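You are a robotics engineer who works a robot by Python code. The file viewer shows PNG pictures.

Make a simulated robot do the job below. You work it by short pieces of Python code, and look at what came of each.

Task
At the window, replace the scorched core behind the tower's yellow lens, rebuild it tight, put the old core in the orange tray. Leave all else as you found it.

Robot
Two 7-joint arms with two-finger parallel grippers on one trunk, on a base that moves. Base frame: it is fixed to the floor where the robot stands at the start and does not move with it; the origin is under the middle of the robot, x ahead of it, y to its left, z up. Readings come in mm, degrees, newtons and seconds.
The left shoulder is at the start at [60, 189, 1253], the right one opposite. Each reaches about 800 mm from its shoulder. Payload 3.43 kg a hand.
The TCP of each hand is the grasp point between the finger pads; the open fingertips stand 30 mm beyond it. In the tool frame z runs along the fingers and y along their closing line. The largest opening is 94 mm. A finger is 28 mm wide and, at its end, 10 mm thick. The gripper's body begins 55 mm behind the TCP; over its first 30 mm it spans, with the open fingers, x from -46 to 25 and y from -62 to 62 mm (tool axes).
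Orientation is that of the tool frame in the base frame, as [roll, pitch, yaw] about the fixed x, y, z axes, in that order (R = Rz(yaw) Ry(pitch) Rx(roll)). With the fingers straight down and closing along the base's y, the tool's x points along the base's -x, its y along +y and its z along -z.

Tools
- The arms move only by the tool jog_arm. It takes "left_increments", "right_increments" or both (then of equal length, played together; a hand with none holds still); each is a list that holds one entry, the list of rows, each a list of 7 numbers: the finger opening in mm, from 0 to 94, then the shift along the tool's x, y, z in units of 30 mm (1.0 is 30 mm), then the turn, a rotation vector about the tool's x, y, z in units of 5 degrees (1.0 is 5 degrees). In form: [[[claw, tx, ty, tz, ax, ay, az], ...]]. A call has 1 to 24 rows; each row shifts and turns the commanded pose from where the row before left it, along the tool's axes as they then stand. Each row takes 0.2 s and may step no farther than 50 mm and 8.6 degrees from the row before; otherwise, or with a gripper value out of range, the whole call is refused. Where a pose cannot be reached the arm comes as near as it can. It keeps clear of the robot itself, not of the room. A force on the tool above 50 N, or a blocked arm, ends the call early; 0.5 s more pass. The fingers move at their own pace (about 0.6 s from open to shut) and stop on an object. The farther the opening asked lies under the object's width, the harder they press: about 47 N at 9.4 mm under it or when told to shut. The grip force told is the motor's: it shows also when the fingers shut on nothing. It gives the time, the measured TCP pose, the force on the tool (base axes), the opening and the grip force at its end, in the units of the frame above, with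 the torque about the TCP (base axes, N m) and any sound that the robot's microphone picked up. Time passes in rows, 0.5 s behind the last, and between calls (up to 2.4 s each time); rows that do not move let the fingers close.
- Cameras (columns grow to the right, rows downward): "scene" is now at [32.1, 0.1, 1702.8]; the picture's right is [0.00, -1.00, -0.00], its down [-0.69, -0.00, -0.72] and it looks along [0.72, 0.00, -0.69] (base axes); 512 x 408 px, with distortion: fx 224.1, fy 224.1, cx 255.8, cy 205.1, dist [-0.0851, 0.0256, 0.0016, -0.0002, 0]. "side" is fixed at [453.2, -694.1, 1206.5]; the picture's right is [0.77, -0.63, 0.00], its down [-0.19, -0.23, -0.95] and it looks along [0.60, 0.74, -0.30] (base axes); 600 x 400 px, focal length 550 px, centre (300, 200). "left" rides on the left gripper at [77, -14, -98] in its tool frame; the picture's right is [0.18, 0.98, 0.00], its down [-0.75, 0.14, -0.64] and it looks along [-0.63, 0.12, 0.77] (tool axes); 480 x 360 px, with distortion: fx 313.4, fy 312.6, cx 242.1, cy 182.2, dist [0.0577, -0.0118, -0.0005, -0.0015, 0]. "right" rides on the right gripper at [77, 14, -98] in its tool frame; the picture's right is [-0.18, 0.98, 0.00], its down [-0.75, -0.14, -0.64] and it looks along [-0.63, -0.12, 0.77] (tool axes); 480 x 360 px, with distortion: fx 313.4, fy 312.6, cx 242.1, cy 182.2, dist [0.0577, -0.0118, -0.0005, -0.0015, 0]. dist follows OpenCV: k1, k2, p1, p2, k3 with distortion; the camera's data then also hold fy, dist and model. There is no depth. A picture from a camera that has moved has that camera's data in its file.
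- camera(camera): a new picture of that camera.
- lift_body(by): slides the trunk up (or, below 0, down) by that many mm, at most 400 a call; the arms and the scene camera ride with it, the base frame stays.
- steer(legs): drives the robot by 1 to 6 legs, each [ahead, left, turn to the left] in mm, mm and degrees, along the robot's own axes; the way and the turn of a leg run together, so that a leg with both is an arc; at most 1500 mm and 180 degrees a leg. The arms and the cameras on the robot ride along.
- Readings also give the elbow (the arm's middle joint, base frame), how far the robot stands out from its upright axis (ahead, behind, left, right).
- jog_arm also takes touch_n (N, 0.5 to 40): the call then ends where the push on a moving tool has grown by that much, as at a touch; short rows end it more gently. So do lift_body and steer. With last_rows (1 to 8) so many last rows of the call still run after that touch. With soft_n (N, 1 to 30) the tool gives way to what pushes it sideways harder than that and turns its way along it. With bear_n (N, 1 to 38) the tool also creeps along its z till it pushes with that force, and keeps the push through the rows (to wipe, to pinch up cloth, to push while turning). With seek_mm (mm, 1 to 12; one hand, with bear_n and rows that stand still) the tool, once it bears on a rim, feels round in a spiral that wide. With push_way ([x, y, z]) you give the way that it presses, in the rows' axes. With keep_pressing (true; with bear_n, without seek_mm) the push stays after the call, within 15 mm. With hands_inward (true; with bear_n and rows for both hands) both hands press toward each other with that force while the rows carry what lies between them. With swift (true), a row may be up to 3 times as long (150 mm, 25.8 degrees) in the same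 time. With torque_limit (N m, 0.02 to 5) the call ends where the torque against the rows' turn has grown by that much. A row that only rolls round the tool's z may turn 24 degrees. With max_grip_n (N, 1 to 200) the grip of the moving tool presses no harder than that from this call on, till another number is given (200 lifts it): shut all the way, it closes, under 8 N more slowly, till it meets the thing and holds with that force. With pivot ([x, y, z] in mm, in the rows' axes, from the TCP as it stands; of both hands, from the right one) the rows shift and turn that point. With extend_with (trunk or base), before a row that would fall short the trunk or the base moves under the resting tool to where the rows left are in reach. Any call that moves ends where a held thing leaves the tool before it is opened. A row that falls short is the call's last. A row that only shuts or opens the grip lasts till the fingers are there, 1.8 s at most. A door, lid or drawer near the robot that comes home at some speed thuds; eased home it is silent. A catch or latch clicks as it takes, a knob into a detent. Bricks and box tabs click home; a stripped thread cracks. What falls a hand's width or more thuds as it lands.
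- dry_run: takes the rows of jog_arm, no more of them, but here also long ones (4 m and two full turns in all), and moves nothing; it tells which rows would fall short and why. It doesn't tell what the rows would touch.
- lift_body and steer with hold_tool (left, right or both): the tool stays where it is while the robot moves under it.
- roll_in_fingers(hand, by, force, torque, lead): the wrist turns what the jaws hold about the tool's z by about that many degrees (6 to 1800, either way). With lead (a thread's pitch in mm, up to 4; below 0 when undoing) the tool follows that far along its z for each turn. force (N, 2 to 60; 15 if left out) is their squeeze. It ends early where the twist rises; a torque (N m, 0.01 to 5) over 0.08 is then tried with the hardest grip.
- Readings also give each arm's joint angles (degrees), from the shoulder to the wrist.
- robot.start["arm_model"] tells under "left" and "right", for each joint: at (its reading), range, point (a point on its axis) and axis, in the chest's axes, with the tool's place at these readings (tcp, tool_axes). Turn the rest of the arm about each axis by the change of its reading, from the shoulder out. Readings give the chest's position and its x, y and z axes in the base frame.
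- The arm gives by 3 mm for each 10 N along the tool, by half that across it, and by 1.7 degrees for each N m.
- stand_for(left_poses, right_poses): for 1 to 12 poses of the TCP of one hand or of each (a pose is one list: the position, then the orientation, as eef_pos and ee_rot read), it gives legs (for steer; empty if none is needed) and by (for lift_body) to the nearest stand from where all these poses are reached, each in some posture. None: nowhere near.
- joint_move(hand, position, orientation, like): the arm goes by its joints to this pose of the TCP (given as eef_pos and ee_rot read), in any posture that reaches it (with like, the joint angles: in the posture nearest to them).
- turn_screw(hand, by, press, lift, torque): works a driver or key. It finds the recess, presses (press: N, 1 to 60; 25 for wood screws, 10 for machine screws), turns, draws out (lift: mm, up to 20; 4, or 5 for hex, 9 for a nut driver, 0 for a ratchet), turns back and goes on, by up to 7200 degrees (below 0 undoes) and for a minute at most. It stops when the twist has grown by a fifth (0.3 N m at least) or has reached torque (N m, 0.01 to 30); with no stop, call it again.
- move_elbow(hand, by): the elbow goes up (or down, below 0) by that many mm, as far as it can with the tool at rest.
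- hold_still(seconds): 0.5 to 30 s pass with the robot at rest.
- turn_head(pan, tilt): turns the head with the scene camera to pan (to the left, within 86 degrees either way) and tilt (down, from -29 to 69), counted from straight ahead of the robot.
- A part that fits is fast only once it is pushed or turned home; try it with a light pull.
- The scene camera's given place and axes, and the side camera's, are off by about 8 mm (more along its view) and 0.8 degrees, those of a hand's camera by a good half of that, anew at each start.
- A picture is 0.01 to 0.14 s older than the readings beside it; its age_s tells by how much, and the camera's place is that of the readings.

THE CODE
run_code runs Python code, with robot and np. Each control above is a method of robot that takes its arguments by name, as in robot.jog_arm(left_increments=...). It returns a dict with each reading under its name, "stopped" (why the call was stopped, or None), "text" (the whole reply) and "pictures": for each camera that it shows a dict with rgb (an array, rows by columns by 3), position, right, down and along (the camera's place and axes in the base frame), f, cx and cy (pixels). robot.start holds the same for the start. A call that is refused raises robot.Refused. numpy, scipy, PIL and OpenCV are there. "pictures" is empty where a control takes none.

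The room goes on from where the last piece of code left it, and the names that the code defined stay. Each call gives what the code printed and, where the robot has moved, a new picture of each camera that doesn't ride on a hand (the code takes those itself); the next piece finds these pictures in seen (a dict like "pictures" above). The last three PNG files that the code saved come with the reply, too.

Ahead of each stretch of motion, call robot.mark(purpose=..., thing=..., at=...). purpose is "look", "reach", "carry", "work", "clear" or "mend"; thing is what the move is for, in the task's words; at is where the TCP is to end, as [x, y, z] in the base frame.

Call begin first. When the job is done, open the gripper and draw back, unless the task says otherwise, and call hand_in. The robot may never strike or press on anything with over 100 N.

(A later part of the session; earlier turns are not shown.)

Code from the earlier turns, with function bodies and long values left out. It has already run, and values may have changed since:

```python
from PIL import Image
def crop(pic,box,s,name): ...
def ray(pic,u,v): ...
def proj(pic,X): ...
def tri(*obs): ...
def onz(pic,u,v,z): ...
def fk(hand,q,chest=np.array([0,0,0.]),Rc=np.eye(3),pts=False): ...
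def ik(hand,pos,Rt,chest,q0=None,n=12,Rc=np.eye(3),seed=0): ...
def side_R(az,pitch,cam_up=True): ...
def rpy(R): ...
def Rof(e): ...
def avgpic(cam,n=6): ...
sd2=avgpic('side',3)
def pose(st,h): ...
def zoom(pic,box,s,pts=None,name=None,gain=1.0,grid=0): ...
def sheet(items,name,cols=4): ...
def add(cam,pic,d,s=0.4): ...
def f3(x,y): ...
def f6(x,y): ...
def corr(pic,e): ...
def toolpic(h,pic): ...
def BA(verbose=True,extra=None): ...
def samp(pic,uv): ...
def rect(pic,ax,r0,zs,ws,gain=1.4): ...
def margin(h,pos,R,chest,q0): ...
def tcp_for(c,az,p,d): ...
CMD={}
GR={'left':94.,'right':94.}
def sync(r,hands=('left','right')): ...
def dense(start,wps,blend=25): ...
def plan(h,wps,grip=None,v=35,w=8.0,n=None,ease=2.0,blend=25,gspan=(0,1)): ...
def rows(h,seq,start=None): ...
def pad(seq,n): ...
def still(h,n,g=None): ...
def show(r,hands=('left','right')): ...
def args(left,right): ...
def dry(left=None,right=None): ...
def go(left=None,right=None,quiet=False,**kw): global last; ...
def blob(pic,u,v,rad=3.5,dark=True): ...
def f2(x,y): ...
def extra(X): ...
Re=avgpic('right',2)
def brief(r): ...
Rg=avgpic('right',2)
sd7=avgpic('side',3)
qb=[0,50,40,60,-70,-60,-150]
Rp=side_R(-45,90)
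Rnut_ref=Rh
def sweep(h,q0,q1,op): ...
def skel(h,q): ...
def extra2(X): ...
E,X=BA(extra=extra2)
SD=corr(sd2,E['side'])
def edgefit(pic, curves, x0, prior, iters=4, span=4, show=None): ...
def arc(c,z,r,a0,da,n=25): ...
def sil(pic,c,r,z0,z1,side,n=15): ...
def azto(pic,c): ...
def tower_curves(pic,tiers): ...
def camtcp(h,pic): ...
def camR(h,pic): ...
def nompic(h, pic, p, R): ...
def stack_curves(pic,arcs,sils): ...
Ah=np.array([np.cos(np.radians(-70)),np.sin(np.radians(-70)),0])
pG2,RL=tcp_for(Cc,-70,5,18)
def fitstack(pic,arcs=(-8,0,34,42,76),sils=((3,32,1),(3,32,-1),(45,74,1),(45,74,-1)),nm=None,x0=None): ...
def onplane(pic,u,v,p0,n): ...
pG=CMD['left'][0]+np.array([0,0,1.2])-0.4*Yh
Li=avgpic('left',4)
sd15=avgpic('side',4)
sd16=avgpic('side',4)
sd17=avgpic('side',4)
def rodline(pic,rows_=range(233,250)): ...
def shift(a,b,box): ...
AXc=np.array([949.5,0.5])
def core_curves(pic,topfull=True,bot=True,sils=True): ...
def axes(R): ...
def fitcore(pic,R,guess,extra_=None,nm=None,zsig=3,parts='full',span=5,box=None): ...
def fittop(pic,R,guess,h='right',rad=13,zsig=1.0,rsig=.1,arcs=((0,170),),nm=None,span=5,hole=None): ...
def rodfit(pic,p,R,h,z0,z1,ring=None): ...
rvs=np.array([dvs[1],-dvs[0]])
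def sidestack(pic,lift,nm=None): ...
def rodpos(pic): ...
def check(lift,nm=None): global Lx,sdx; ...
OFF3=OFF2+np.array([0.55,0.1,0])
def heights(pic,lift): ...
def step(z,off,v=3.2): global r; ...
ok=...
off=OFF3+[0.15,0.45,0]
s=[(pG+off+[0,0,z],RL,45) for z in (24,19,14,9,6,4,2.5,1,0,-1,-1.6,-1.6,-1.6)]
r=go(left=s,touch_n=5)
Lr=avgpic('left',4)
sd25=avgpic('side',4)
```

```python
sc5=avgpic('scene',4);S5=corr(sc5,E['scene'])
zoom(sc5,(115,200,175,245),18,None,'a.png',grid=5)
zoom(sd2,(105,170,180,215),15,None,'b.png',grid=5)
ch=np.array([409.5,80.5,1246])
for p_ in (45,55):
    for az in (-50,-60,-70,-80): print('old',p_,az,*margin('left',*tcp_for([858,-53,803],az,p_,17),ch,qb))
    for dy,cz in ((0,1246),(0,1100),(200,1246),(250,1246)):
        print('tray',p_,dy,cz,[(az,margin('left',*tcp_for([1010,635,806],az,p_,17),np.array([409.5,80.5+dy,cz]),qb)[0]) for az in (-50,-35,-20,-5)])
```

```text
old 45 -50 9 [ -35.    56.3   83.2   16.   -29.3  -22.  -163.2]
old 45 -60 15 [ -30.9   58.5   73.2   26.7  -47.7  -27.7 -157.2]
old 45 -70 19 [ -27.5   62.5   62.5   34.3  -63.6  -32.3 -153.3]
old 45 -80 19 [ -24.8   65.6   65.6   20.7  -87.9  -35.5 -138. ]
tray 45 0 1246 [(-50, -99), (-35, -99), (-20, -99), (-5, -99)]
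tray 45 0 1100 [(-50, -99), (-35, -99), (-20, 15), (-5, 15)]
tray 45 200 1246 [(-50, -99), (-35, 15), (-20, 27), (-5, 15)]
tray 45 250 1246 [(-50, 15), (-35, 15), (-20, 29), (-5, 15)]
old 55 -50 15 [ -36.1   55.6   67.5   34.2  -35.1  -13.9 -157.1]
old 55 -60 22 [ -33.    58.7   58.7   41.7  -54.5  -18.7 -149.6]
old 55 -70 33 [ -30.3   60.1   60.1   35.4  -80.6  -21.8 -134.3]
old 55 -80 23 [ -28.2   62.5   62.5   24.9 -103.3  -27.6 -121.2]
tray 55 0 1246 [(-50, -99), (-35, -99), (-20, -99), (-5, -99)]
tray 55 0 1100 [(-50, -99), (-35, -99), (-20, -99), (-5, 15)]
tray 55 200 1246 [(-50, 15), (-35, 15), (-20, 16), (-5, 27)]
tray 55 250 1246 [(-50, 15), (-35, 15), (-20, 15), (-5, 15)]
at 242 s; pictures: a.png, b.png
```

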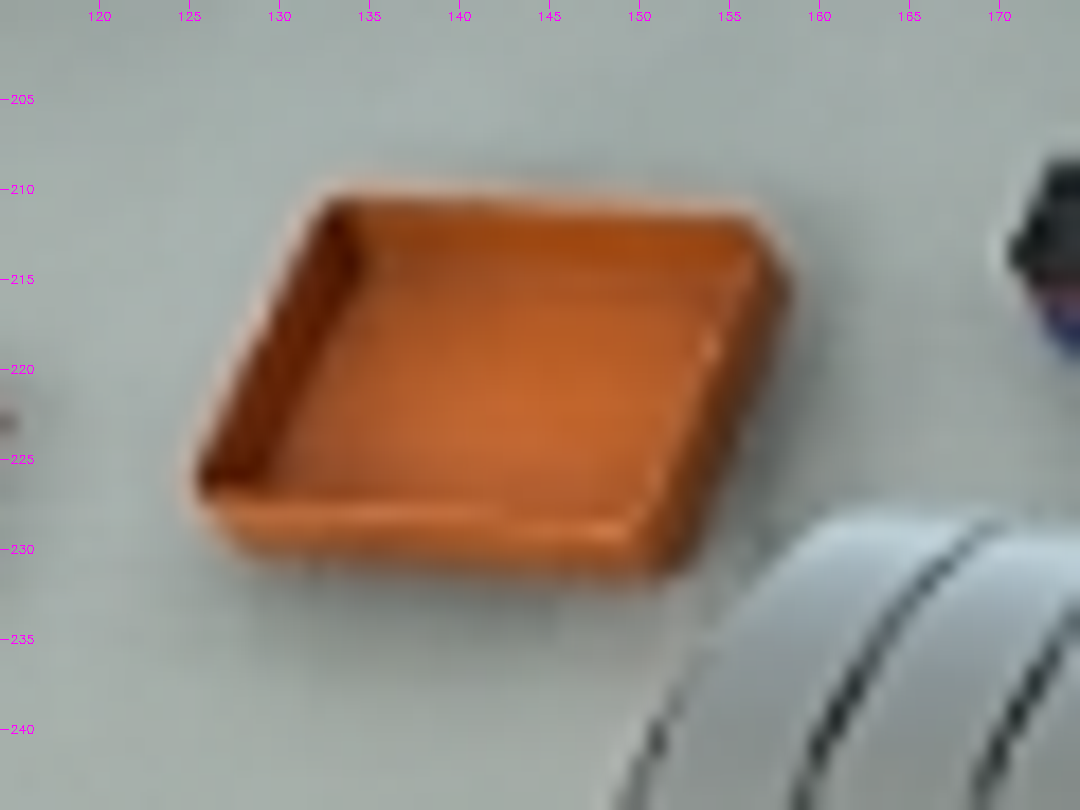

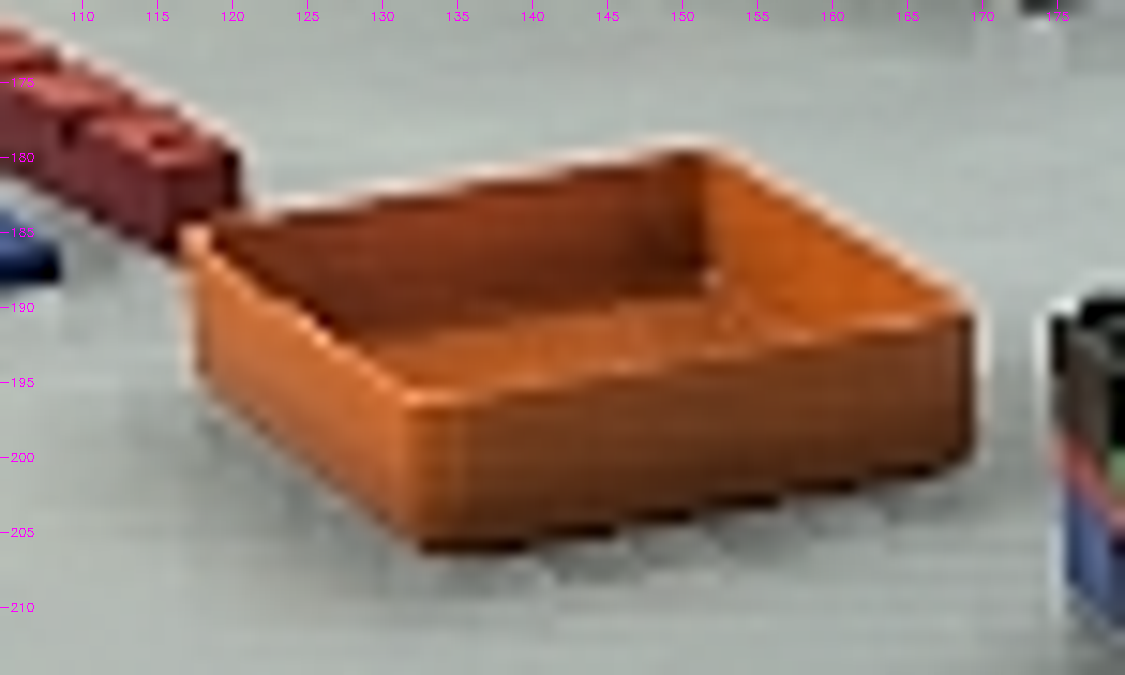

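```python
for a,b in (((132.7,210),(151.5,179.2)),((156.7,211),(169.5,189.8)),((149.6,229.2),(132,196)),((125,227.5),(117,184.8))):
    print(tri((S5,*a),(SD,*b)),onz(S5,*a,805))
Ru=avgpic('right',3)
g=np.array([893.7,-196.8,793])-CMD['right'][0]
def fitdown(pic,R,guess,rad,zsig=.05,rsig=1,span=4,nm=None,arcs=((0,175),)):
    q=nompic('right',pic,np.zeros(3),R)
    x,rs,n,T=edgefit(q,lambda x:[arc(x[:2],x[2],x[3],azto(q,x[:2])+a,da,40) for a,da in arcs],[*guess,rad],[4,4,zsig,rsig],span=span,iters=6)
    uv=proj(q,x[:3])[0];print('tool',np.round(R.T@x[:3],2).tolist(),'r %.2f'%x[3],round(rs,2),n,np.round(uv,2).tolist())
    if nm: u,v=int(uv[0]),int(uv[1]);zoom(pic,(u-60,max(v-55,0),u+60,max(v-55,0)+120),8,T,nm)
    return x
x=fitdown(Ru,Rp,g,11.6,nm='a.png');print(x[:3]+CMD['right'][0]);xn=x
xr=fitdown(Rnut_ref,Rp,Rp@[0.6,0,21.3],11.6,arcs=((0,45),(180,45)));fitdown(Rnut_ref,Rp,xr[:3],3.3,span=3);
```

```text
(array([1057.6,  689. ,  811.8]), [0.9, 0.9]) [1063.5  693.8  805. ]
(array([1051. ,  565.4,  811.5]), [1.5, 1.5]) [1057.4  569.   805. ]
(array([951.3, 571.8, 811.1]), [0.7, 0.7]) [954.1 575.2 805. ]
(array([960.5, 693.6, 810.8]), [1.3, 1.3]) [962.4 697.5 805. ]
tool [-0.1, -2.34, 102.0] r 12.22 0.13 37 [243.8, 65.97]
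[ 894.6 -195.3  793. ]
tool [1.54, 0.25, 21.3] r 11.82 0.12 78 [249.98, 131.55]
tool [1.6, 0.28, 21.3] r 3.21 0.04 40 [250.02, 131.43]
at 242 s; pictures: a.png
```

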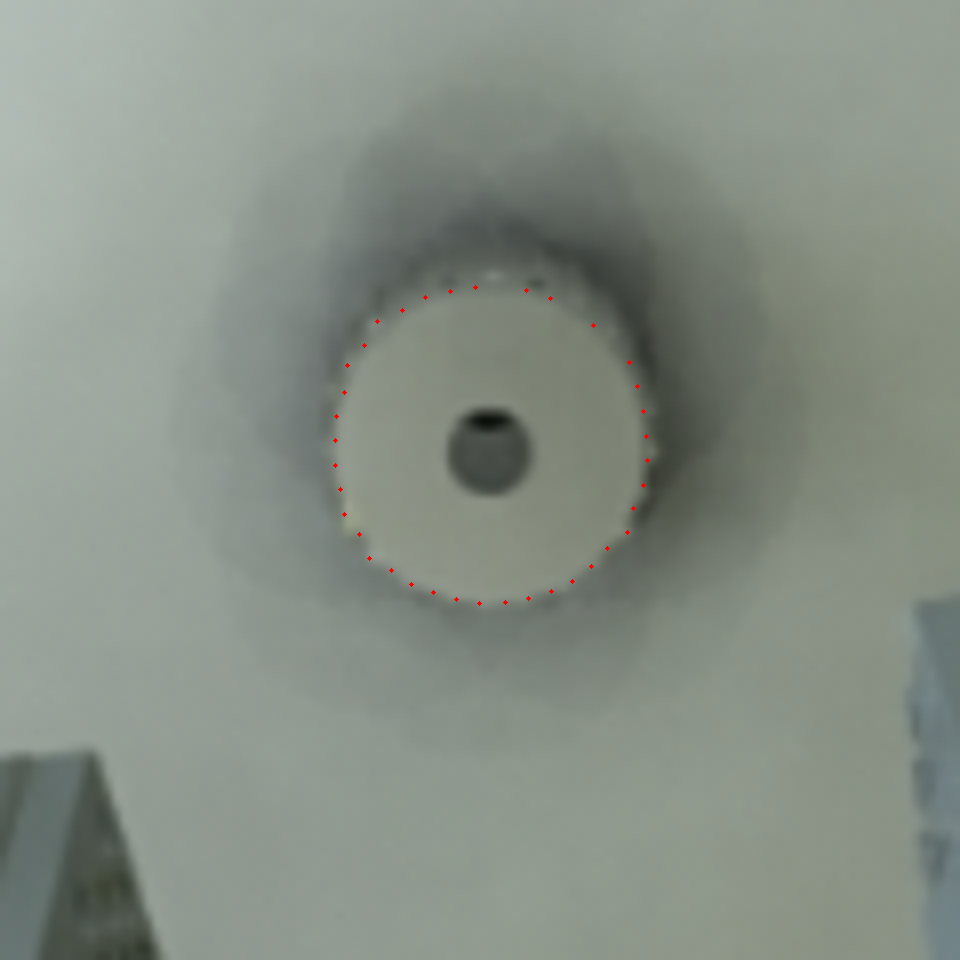

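```python
CMD['left']=(pG+off+[0,0,-0.8],RL)
robot.mark(purpose="clear",thing="yellow lens",at=[836,2,865])
pO,RO=tcp_for([858,-53,803],-65,45,17)
p0=CMD['left'][0]
sl=still('left',3,76);GR['left']=76
sl+=plan('left',[(p0-72*Ah,RL,22),([835,75,888],side_R(-68,25),30),(pO-70*RO[:,2],RO)],v=22,w=6,ease=2);GR['left']=45
sl=[(p,R,g if i<9 else 44) for i,(p,R,g) in enumerate(sl)]
pts=np.array([[x,y,z] for x in(14,-14) for y in(1,-1) for z in(31,0,-30)])
for p,R,g in sl:
    W=p+np.vstack([pts*[1,g/2,1],pts*[1,g/2+14,1],[[x,y,-55] for x in(25,-46) for y in(62,-62,0)]])@R.T
    print(p,g,'r',np.linalg.norm(W[:,:2]-AXc,axis=1).min().round(),'z',W[:,2].min().round())
pn=np.array([894.4,-195.2,815.3])
sr=plan('right',[(pn+[0,0,25],Rp,10),(pn,Rp)],grip=36,n=len(sl)-6,ease=3);sr=still('right',6)+sr
dry(sl,sr)
```

```text
[944.9  15.9 890.7] 76 r 39.0 z 850.0
[944.9  15.9 890.7] 76 r 39.0 z 850.0
[944.9  15.9 890.7] 76 r 39.0 z 850.0
[943.2  20.7 890.7] 76 r 38.0 z 850.0
[938.   35.  890.7] 76 r 37.0 z 850.0
[931.   54.  890.7] 76 r 44.0 z 850.0
[922.7  72.4 890.7] 76 r 58.0 z 851.0
[905.2  81.5 890.2] 76 r 63.0 z 854.0
[885.   80.  889.6] 76 r 64.0 z 857.0
[864.8  78.  889. ] 44 r 71.0 z 862.0
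[846.9  72.4 887.1] 44 r 78.0 z 862.0
[836.5  59.8 883.1] 44 r 79.0 z 856.0
[833.6  41.3 877.1] 44 r 74.0 z 848.0
[832.8  22.  870.8] 44 r 71.0 z 840.0
[832.2   7.6 866.1] 44 r 72.0 z 835.0
[832.    2.8 864.5] 44 r 72.0 z 833.0
16 16 every row is in reach
at 242 s; pictures: scene, side
```

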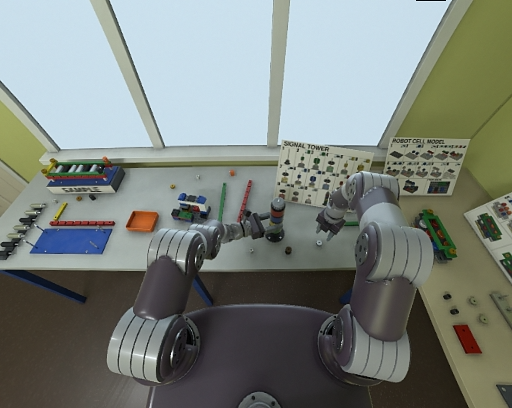

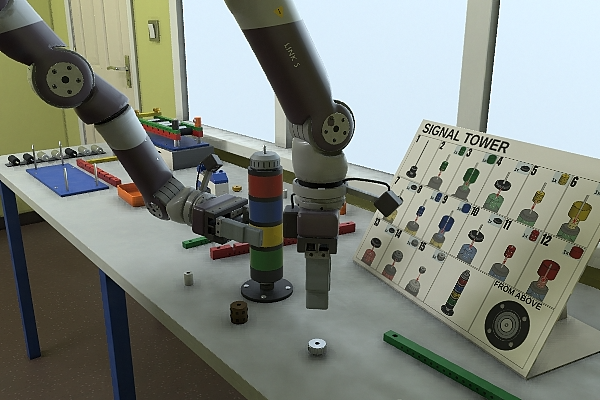

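```python
r=go(sl,sr)
Rv=avgpic('right',3);sd26=avgpic('side',3);Ls=avgpic('left',3)
x=fitdown(Rv,Rp,Rp@[1.0,0,21.3],11.8,nm='a.png');x=fitdown(Rv,Rp,x[:3],3.2,span=3)
print(heights(sd26,0))
zoom(sd26,(200,130,350,370),4,None,'b.png',gain=1.3);zoom(Ls,(0,0,480,360),2,None,'c.png');
```

```text
t 246.5 stopped None chest [410.4, 80.5, 1245.5] {}
left [831.6   2.8 865.2] d [-0.4  0.   0.7] dR [0.12, -0.02, 0.37] F [-0.6, -0.1, 0.3] T [0.0, 0.0, -0.02] w 43.7 0.0 q [-24.2, 40.1, 76.8, 48.8, -52.6, -35.2, -164.2]
right [ 895.1 -195.7  816.1] d [ 0.7 -0.5  0.8] dR [0.21, 0.07, 0.1] F [0.2, 0.3, 0.2] T [0.02, 0.01, 0.0] w 35.7 0.0 q [11.5, 61.6, 42.1, 50.4, 0.5, 25.8, -147.1]
tool [2.02, 0.14, 21.3] r 12.49 0.31 35 [249.53, 130.64]
tool [1.3, 0.0, 21.3] r 3.27 0.06 40 [249.5, 132.12]
[-0.2 -0.4 -0.3 -0.6]
at 247 s; pictures: scene, side, a.png, b.png, c.png
```

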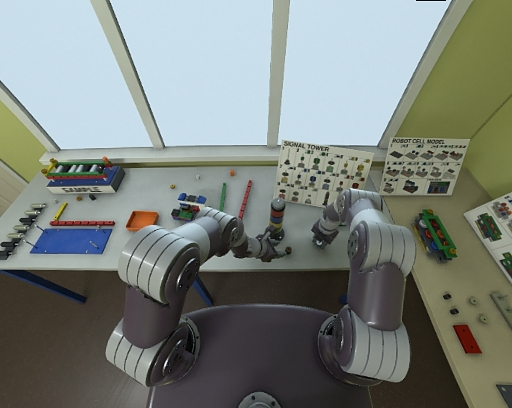

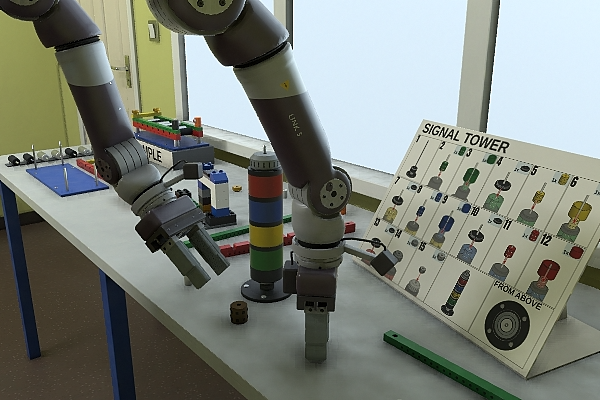

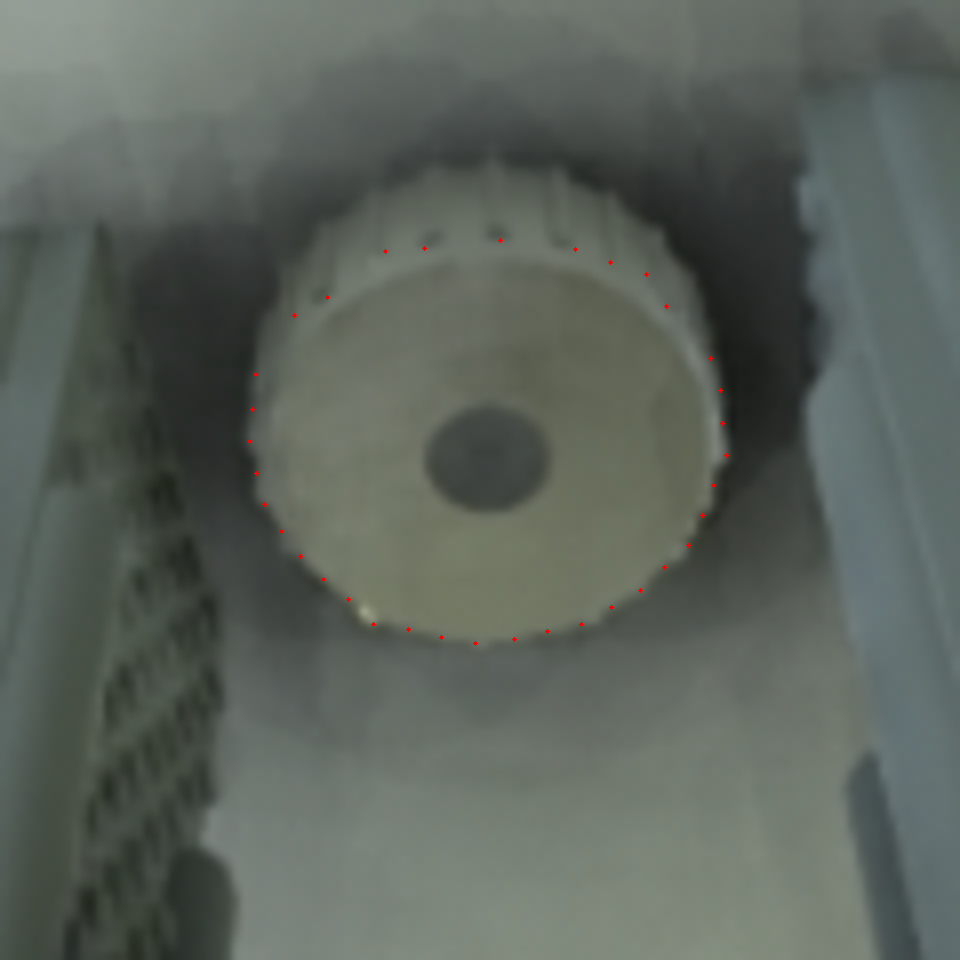

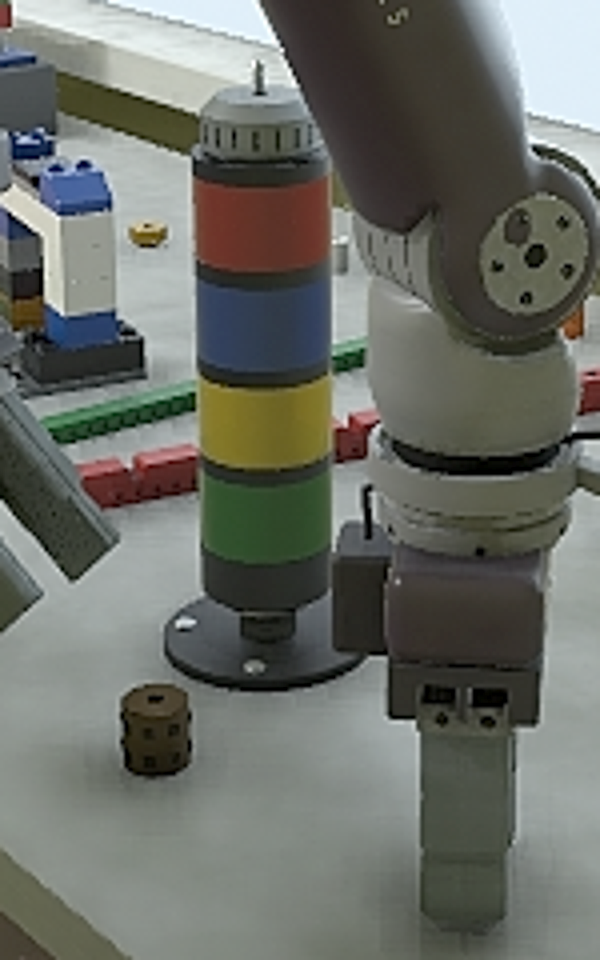

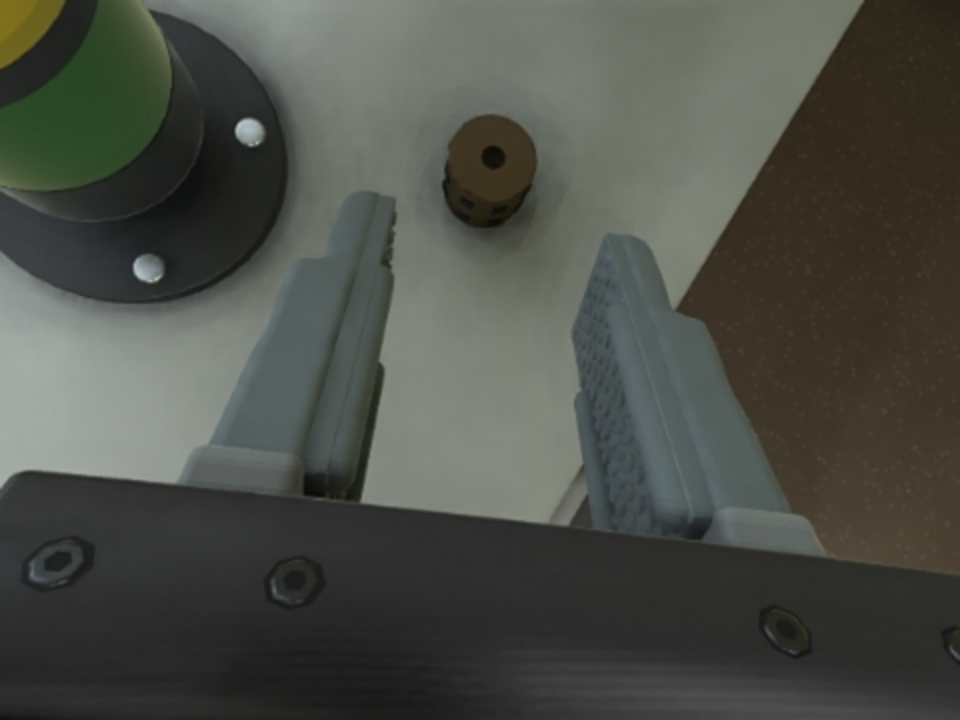

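```python
r=go(right=still('right',6,15),max_grip_n=22)
Rw=avgpic('right',3);x=fitdown(Rw,Rp,Rp@[1.3,0,21.3],3.2,span=3)
robot.mark(purpose="carry",thing="tower's top nut",at=[950,1,1060])
RN=side_R(-14.4,90);pTop=np.array([949.7,0.6,1072.])
p0=CMD['right'][0]
s=plan('right',[(p0+[0,0,90],Rp,45),([922,-120,1080],side_R(-32,90),50),(pTop+[0,0,14],RN,7),(pTop,RN)],v=30,ease=3)
print(np.array([x[0] for x in s]).T);dry(right=s)
r=go(right=s)
Rx=avgpic('right',4);sd27=avgpic('side',4)
x=fitdown(Rx,RN,RN@[1.3,0,21.3],3.2,span=3)
Image.fromarray(np.hstack([zoom(Rg,(190,50,310,180),6,grid=10),zoom(Rx,(190,50,310,180),6,grid=10)])).save('a.png')
Image.fromarray(np.hstack([zoom(sd7,(240,120,290,175),14,gain=1.3,grid=5),zoom(sd27,(240,120,290,175),14,gain=1.3,grid=5)])).save('b.png')
```

```text
t 248.7 stopped None chest [410.4, 80.5, 1245.5] {'left_mean force': [-0.01, 0.08, -0.09], 'right_mean force': [-0.07, -0.11, 0.29]}
right [ 894.8 -195.7  816.5] d [ 0.4 -0.5  1.2] dR [0.14, 0.28, 0.2] F [-1.3, -0.8, 0.4] T [-0.03, -0.02, 0.0] w 24.0 23.3 q [11.4, 61.7, 42.0, 50.4, 0.1, 26.1, -146.8]
tool [1.19, 0.21, 21.3] r 3.22 0.05 40 [250.01, 132.27]
[[ 894.4  894.4  894.4  894.9  896.9  900.4  904.6  908.8  912.9  917.3  923.   929.5  936.   942.5  947.9  949.7  949.7]
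 [-195.2 -195.2 -195.2 -193.9 -188.4 -178.8 -167.4 -156.  -144.7 -132.2 -112.8  -87.   -58.9  -30.6   -7.1    0.6    0.6]
 [ 820.1  834.7  858.9  887.9  916.3  943.4  969.9  996.3 1022.7 1048.5 1069.1 1080.3 1083.  1084.4 1085.6 1076.8 1072. ]]
0 17 every row is in reach
t 252.6 stopped None chest [409.5, 80.7, 1246.5] {}
right [ 950.4    1.7 1071.5] d [ 0.7  1.1 -0.5] dR [0.27, 0.24, -0.0] F [0.1, 0.3, 0.5] T [0.0, 0.01, 0.02] w 24.0 22.2 q [-12.9, 36.2, 30.0, 59.0, 0.3, 54.8, -152.9]
tool [1.23, 0.23, 21.3] r 3.20 0.04 40 [250.05, 132.19]
at 253 s; pictures: scene, side, a.png, b.png
```

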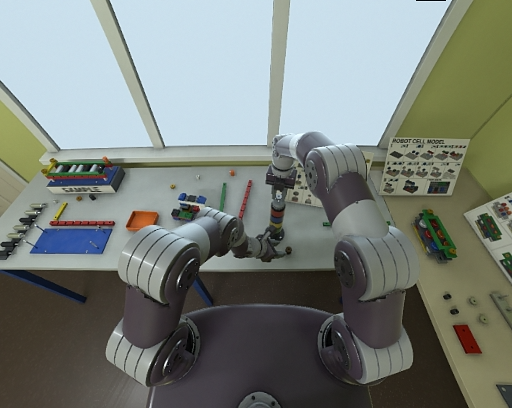

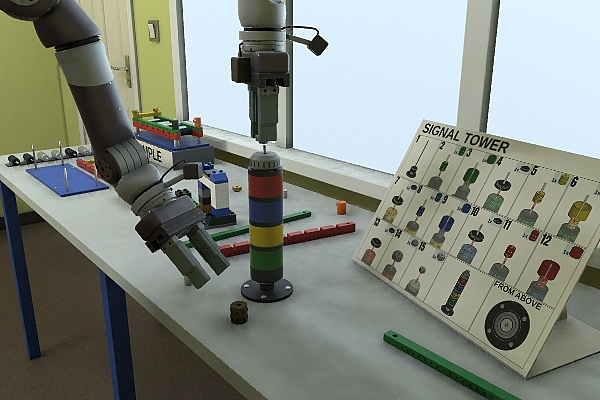

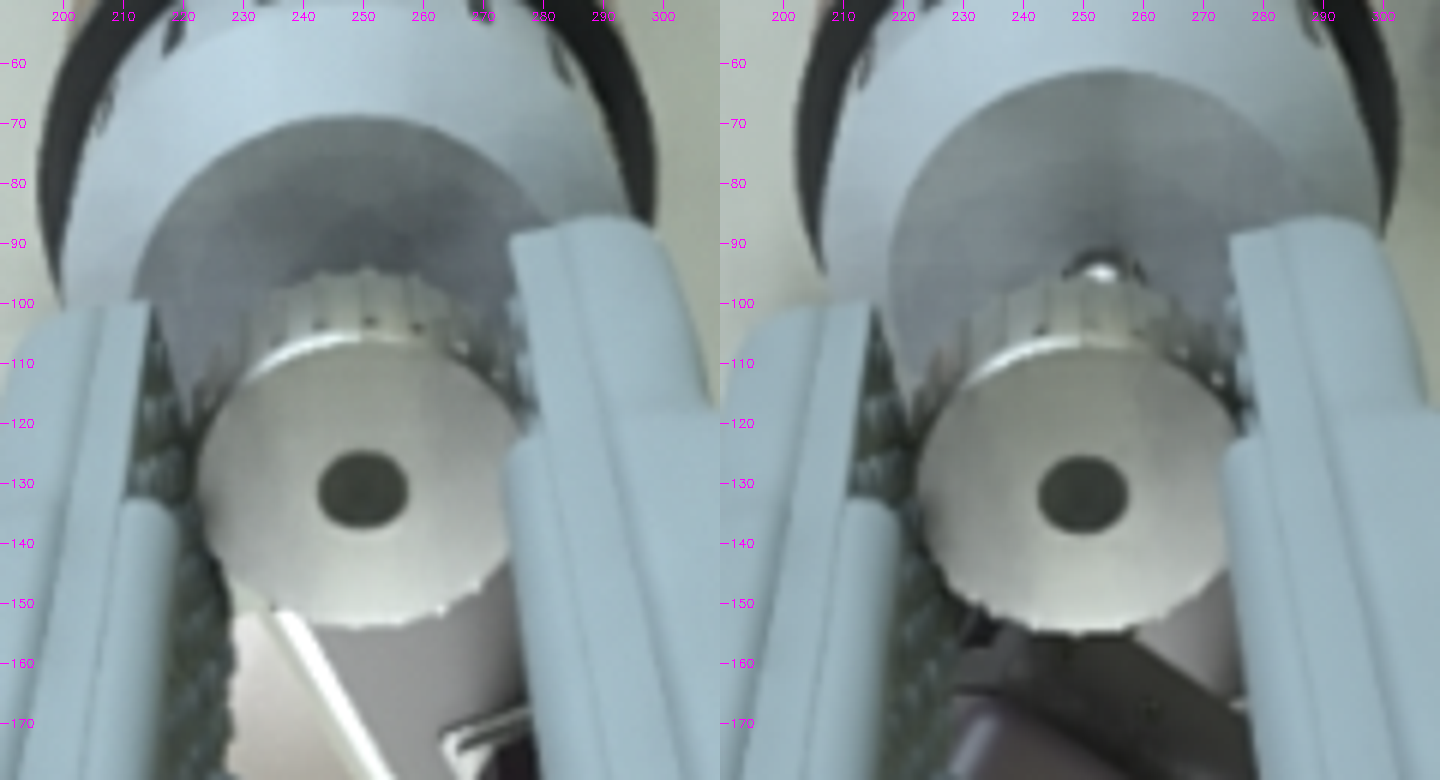

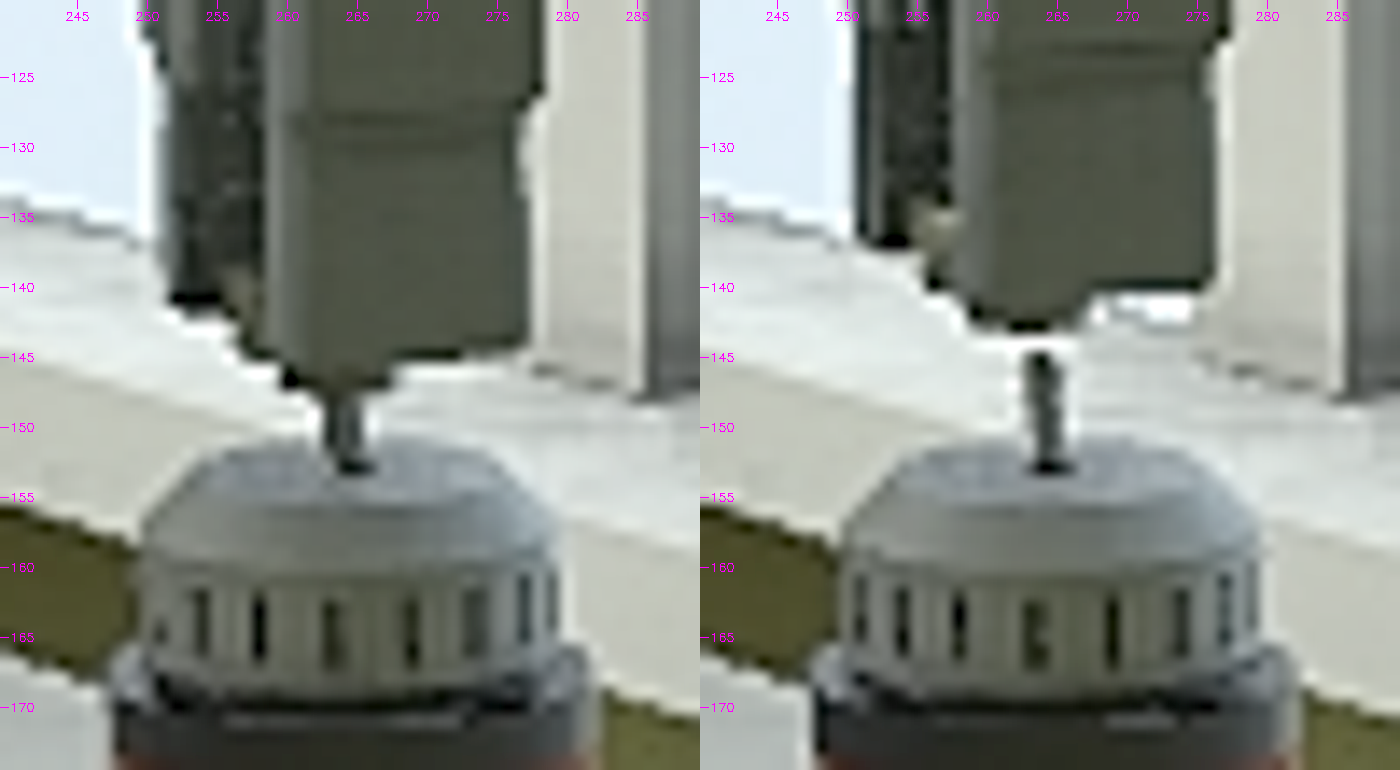

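```python
print('side shift',shift(sd7,sd27,(248,112,280,143)))
def cap(pic,R,z,nm=None):
    q=nompic('right',pic,np.zeros(3),R)
    def cv_(x):
        c=x[:2];a0=azto(q,c);return [arc(c,x[2],x[3],a0,72,40),arc(c,x[2]-25,27.9,a0+85,15,8),arc(c,x[2]-25,27.9,a0-85,15,8)]
    x,rs,n,T=edgefit(q,cv_,[*(R@[0,1,0])[:2],-z,17.5],[4,4,.05,1],span=5,iters=6)
    print('tool',np.round(R.T@x[:3],2).tolist(),'r %.2f'%x[3],round(rs,2),n)
    if nm: zoom(pic,(190,40,310,160),8,T,nm)
    return x
cap(Re,side_R(45,90),33.3);a=cap(Rg,RN,43.5);b=cap(Rx,RN,50.8,'a.png')
d=(b-a)[:2];print('cap moved',d,'side-right component',d@rvs)
```

```text
side shift [-0.81, -4.45]
tool [1.76, 0.28, 33.32] r 17.66 0.1 45
tool [2.51, -0.14, 43.51] r 17.51 0.09 56
tool [2.5, 2.64, 50.81] r 17.65 0.1 55
cap moved [-0.7 -2.7] side-right component 0.980549881477394
at 253 s; pictures: a.png
```

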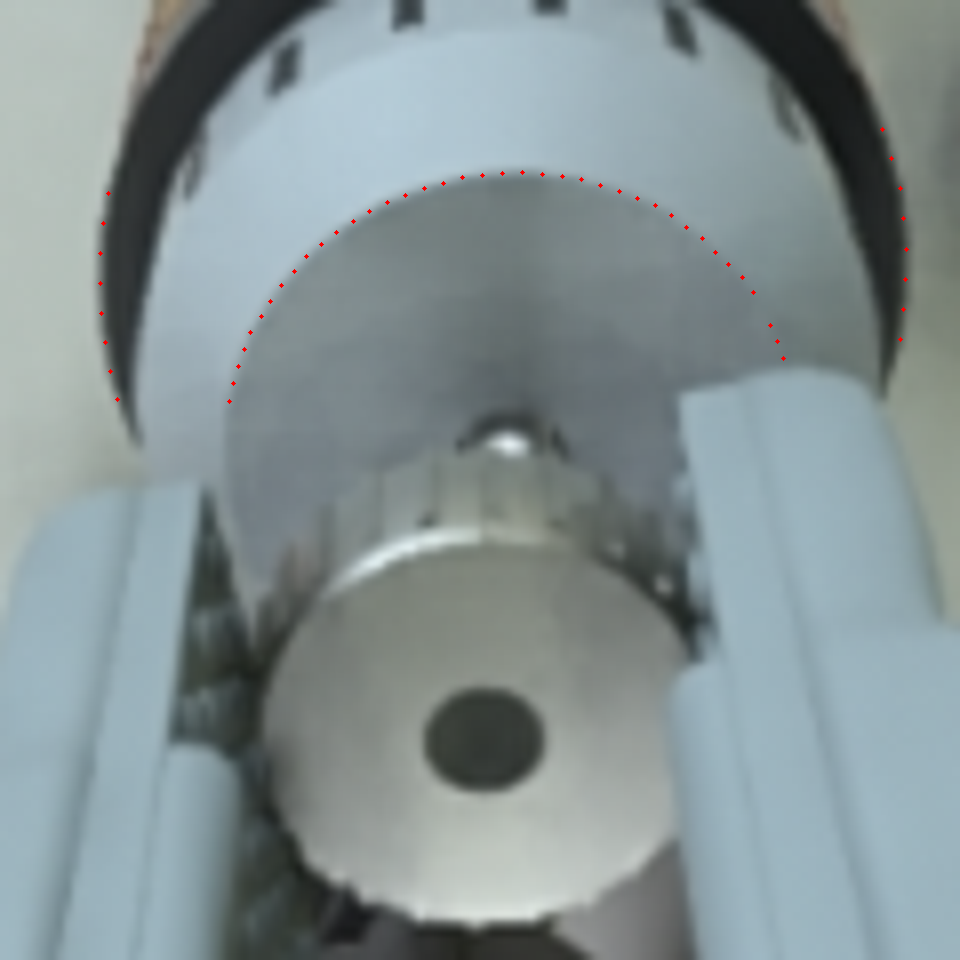

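```python
p1=CMD['right'][0]+[-0.35,-2.6,-1.0]
r=go(right=plan('right',[(p1,RN)],n=3,ease=1))
Ry=avgpic('right',4);sd28=avgpic('side',4)
sh=shift(sd7,sd28,(248,112,280,143));print('side shift',sh)
b=cap(Ry,RN,43.5-sh[1]/0.62);d=(b-a)[:2]+0.35*RN[:2,0];print('left to go',d,d@rvs)
```

```text
t 253.6 stopped None chest [409.6, 80.7, 1246.5] {}
right [ 951.2   -2.4 1071.2] d [ 1.9 -0.4  0.2] dR [0.24, 0.14, -0.0] F [0.6, 0.2, -1.0] T [0.02, -0.01, 0.02] w 24.0 23.1 q [-12.5, 36.1, 30.2, 59.2, 0.3, 54.5, -153.3]
side shift [0.46, -2.7]
tool [2.36, -1.24, 47.87] r 17.59 0.07 54
left to go [0.5 1. ] -0.20413704755237033
at 254 s; pictures: scene, side
```

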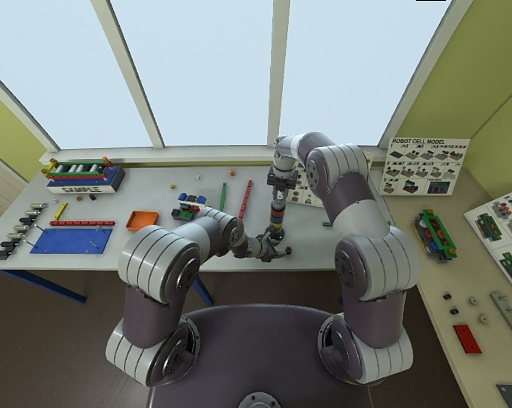

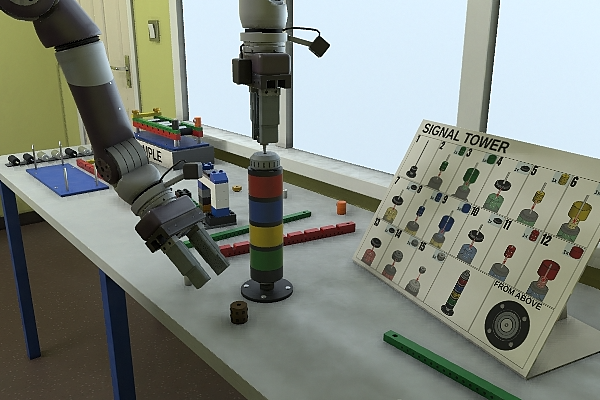

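```python
Ry=avgpic('right',4);sd28=avgpic('side',4)
sh=shift(sd7,sd28,(248,112,280,143));print('side shift',sh)
b=cap(Ry,RN,43.5-sh[1]/0.62);d=(b-a)[:2]+0.35*RN[:2,0];print('left to go',d,d@rvs)
p1=CMD['right'][0]+np.r_[0.75*d*[0.5,1],0]
s=[(p1-[0,0,z],RN,15) for z in (0.5,1.3,2.3,3.5,5,6.5,8,9.5,11,12,13)]
r=go(right=s,touch_n=3.5)
Rz=avgpic('right',4);sd29=avgpic('side',4)
sh=shift(sd7,sd29,(252,118,280,143));print('side shift',sh)
x=fitdown(Rz,RN,RN@[1.3,0,21.3],3.2,span=3);b=cap(Rz,RN,43.5-sh[1]/0.62,'a.png')
Image.fromarray(np.hstack([zoom(sd7,(240,120,290,175),14,gain=1.3,grid=5),zoom(sd29,(240,120,290,175),14,gain=1.3,grid=5)])).save('b.png')
```

```text
side shift [0.46, -2.7]
tool [2.34, -1.24, 47.87] r 17.61 0.08 55
left to go [0.4 1. ] -0.22116482213549862
t 256.2 stopped stopped in row 10 (right hand): the force on the tool changed by as much as was asked; the commanded pose now lies on the row's line, as far along as the tool got chest [410.4, 82.8, 1245.8] {}
right [ 950.5    1.1 1061.1] d [1.  2.3 3.1] dR [0.37, 0.22, -0.0] F [-0.3, 3.2, 0.2] T [0.09, 0.03, -0.01] w 24.0 23.1 q [-12.5, 37.1, 30.7, 59.0, 0.5, 53.3, -153.4]
STOPPED stopped in row 10 (right hand): the force on the tool changed by as much as was asked; the commanded pose now lies on the row's line, as far along as the tool got
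side shift [0.17, 3.32]
tool [1.31, 0.23, 21.3] r 3.21 0.04 40 [250.01, 132.03]
tool [2.06, 0.49, 38.16] r 17.73 0.11 54
at 256 s; pictures: scene, side, a.png, b.png
```

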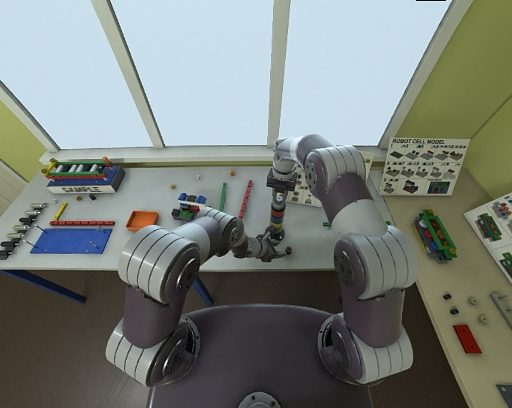

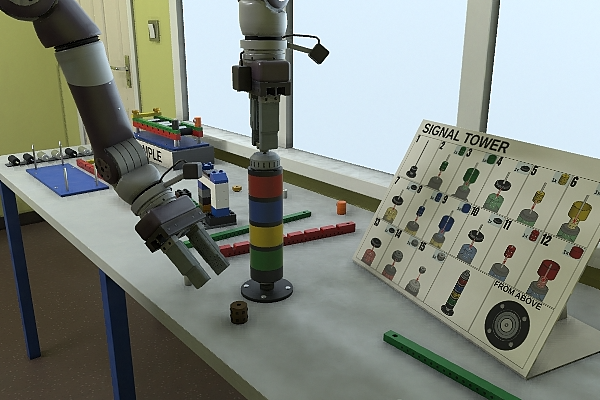

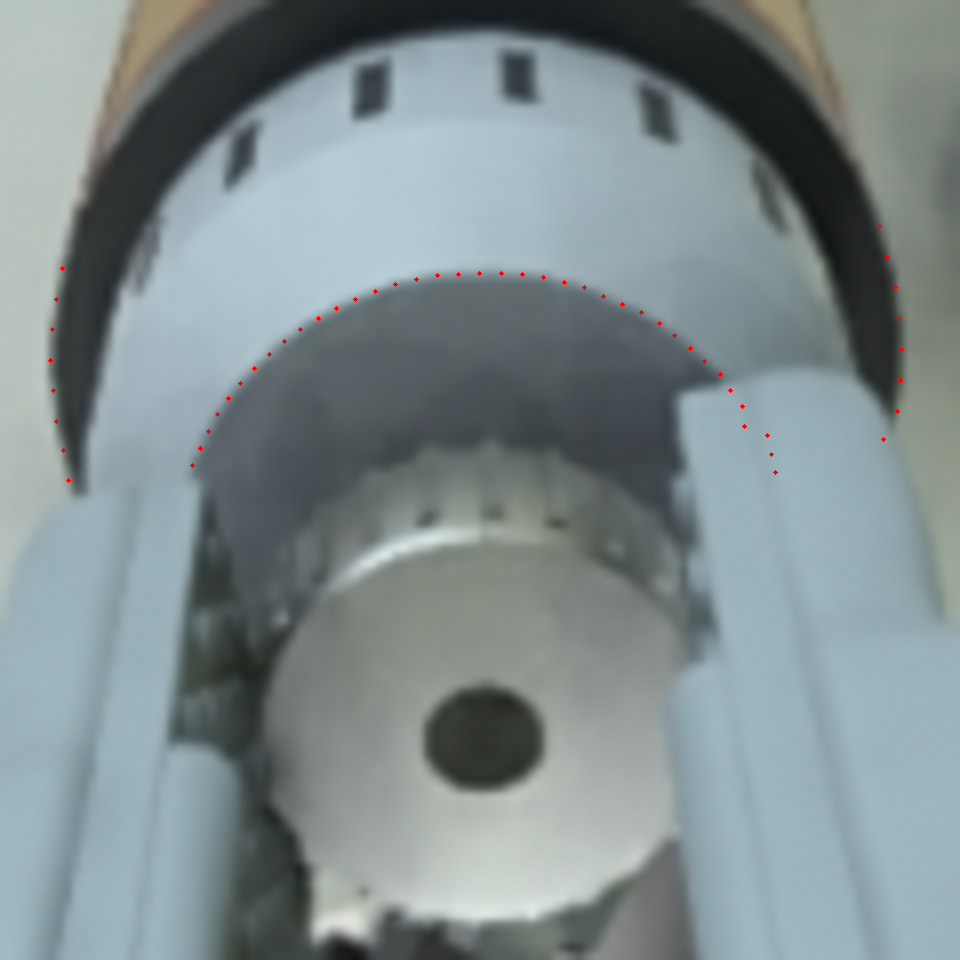

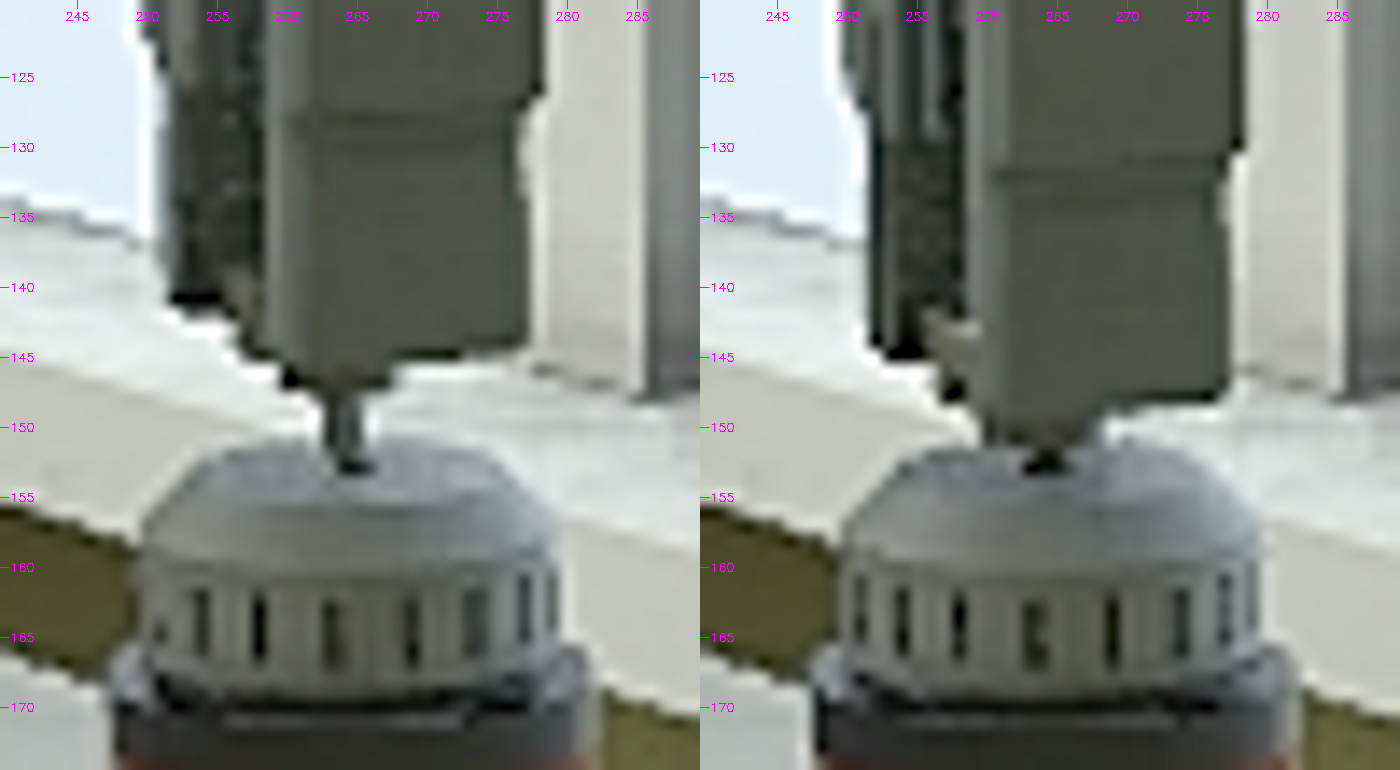

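```python
robot.mark(purpose="work",thing="tower's top nut",at=[950,1,1054])
CMD['right']=(np.array([p1[0],p1[1],1060.5]),RN)
p2=CMD['right'][0]+[-0.05,0.6,-0.5]
r=go(right=[(p2,RN,15)]*4)
r=robot.roll_in_fingers(hand='right',by=1800,force=20,torque=0.45,lead=1.0);last=r;brief(r)
Ra2=avgpic('right',3);sd30=avgpic('side',3)
Image.fromarray(np.hstack([zoom(Ra2,(190,70,310,180),7,grid=10),zoom(sd30,(235,110,295,180),11,gain=1.3,grid=5)])).save('a.png')
```

```text
t 257.0 stopped None chest [409.6, 80.9, 1247.5] {'left_mean force': [-0.11, -0.01, -0.26], 'right_mean force': [1.57, 1.13, -0.25]}
right [ 950.4    1.1 1061.1] d [0.9 1.7 1.1] dR [0.34, 0.12, -0.0] F [3.0, 0.9, 0.1] T [0.0, -0.04, 0.03] w 24.0 22.9 q [-12.6, 36.8, 30.8, 59.2, 0.3, 53.1, -153.2]
t: 324.3
right_eef_pos: [950.0, -0.3, 1056.8]
right_ee_rot: [179.8, -1.0, 45.2]
right_contact_force: [-0.8, 0.2, 0.2]
right_mean force: [-0.22, 0.01, 0.11]
right_wrist_torque: [0.0, -0.02, -0.03]
right_gripper_width: 37.8
right_finger_force: 0.2
right_joint angles: [-12.6, 40.0, 22.9, 66.8, 0.3, 49.2, 147.2]
chest position: [409.8, 81.3, 1246.7]
fingers rolled: 1380.0
strokes: 8
at 324 s; pictures: scene, side, a.png
```

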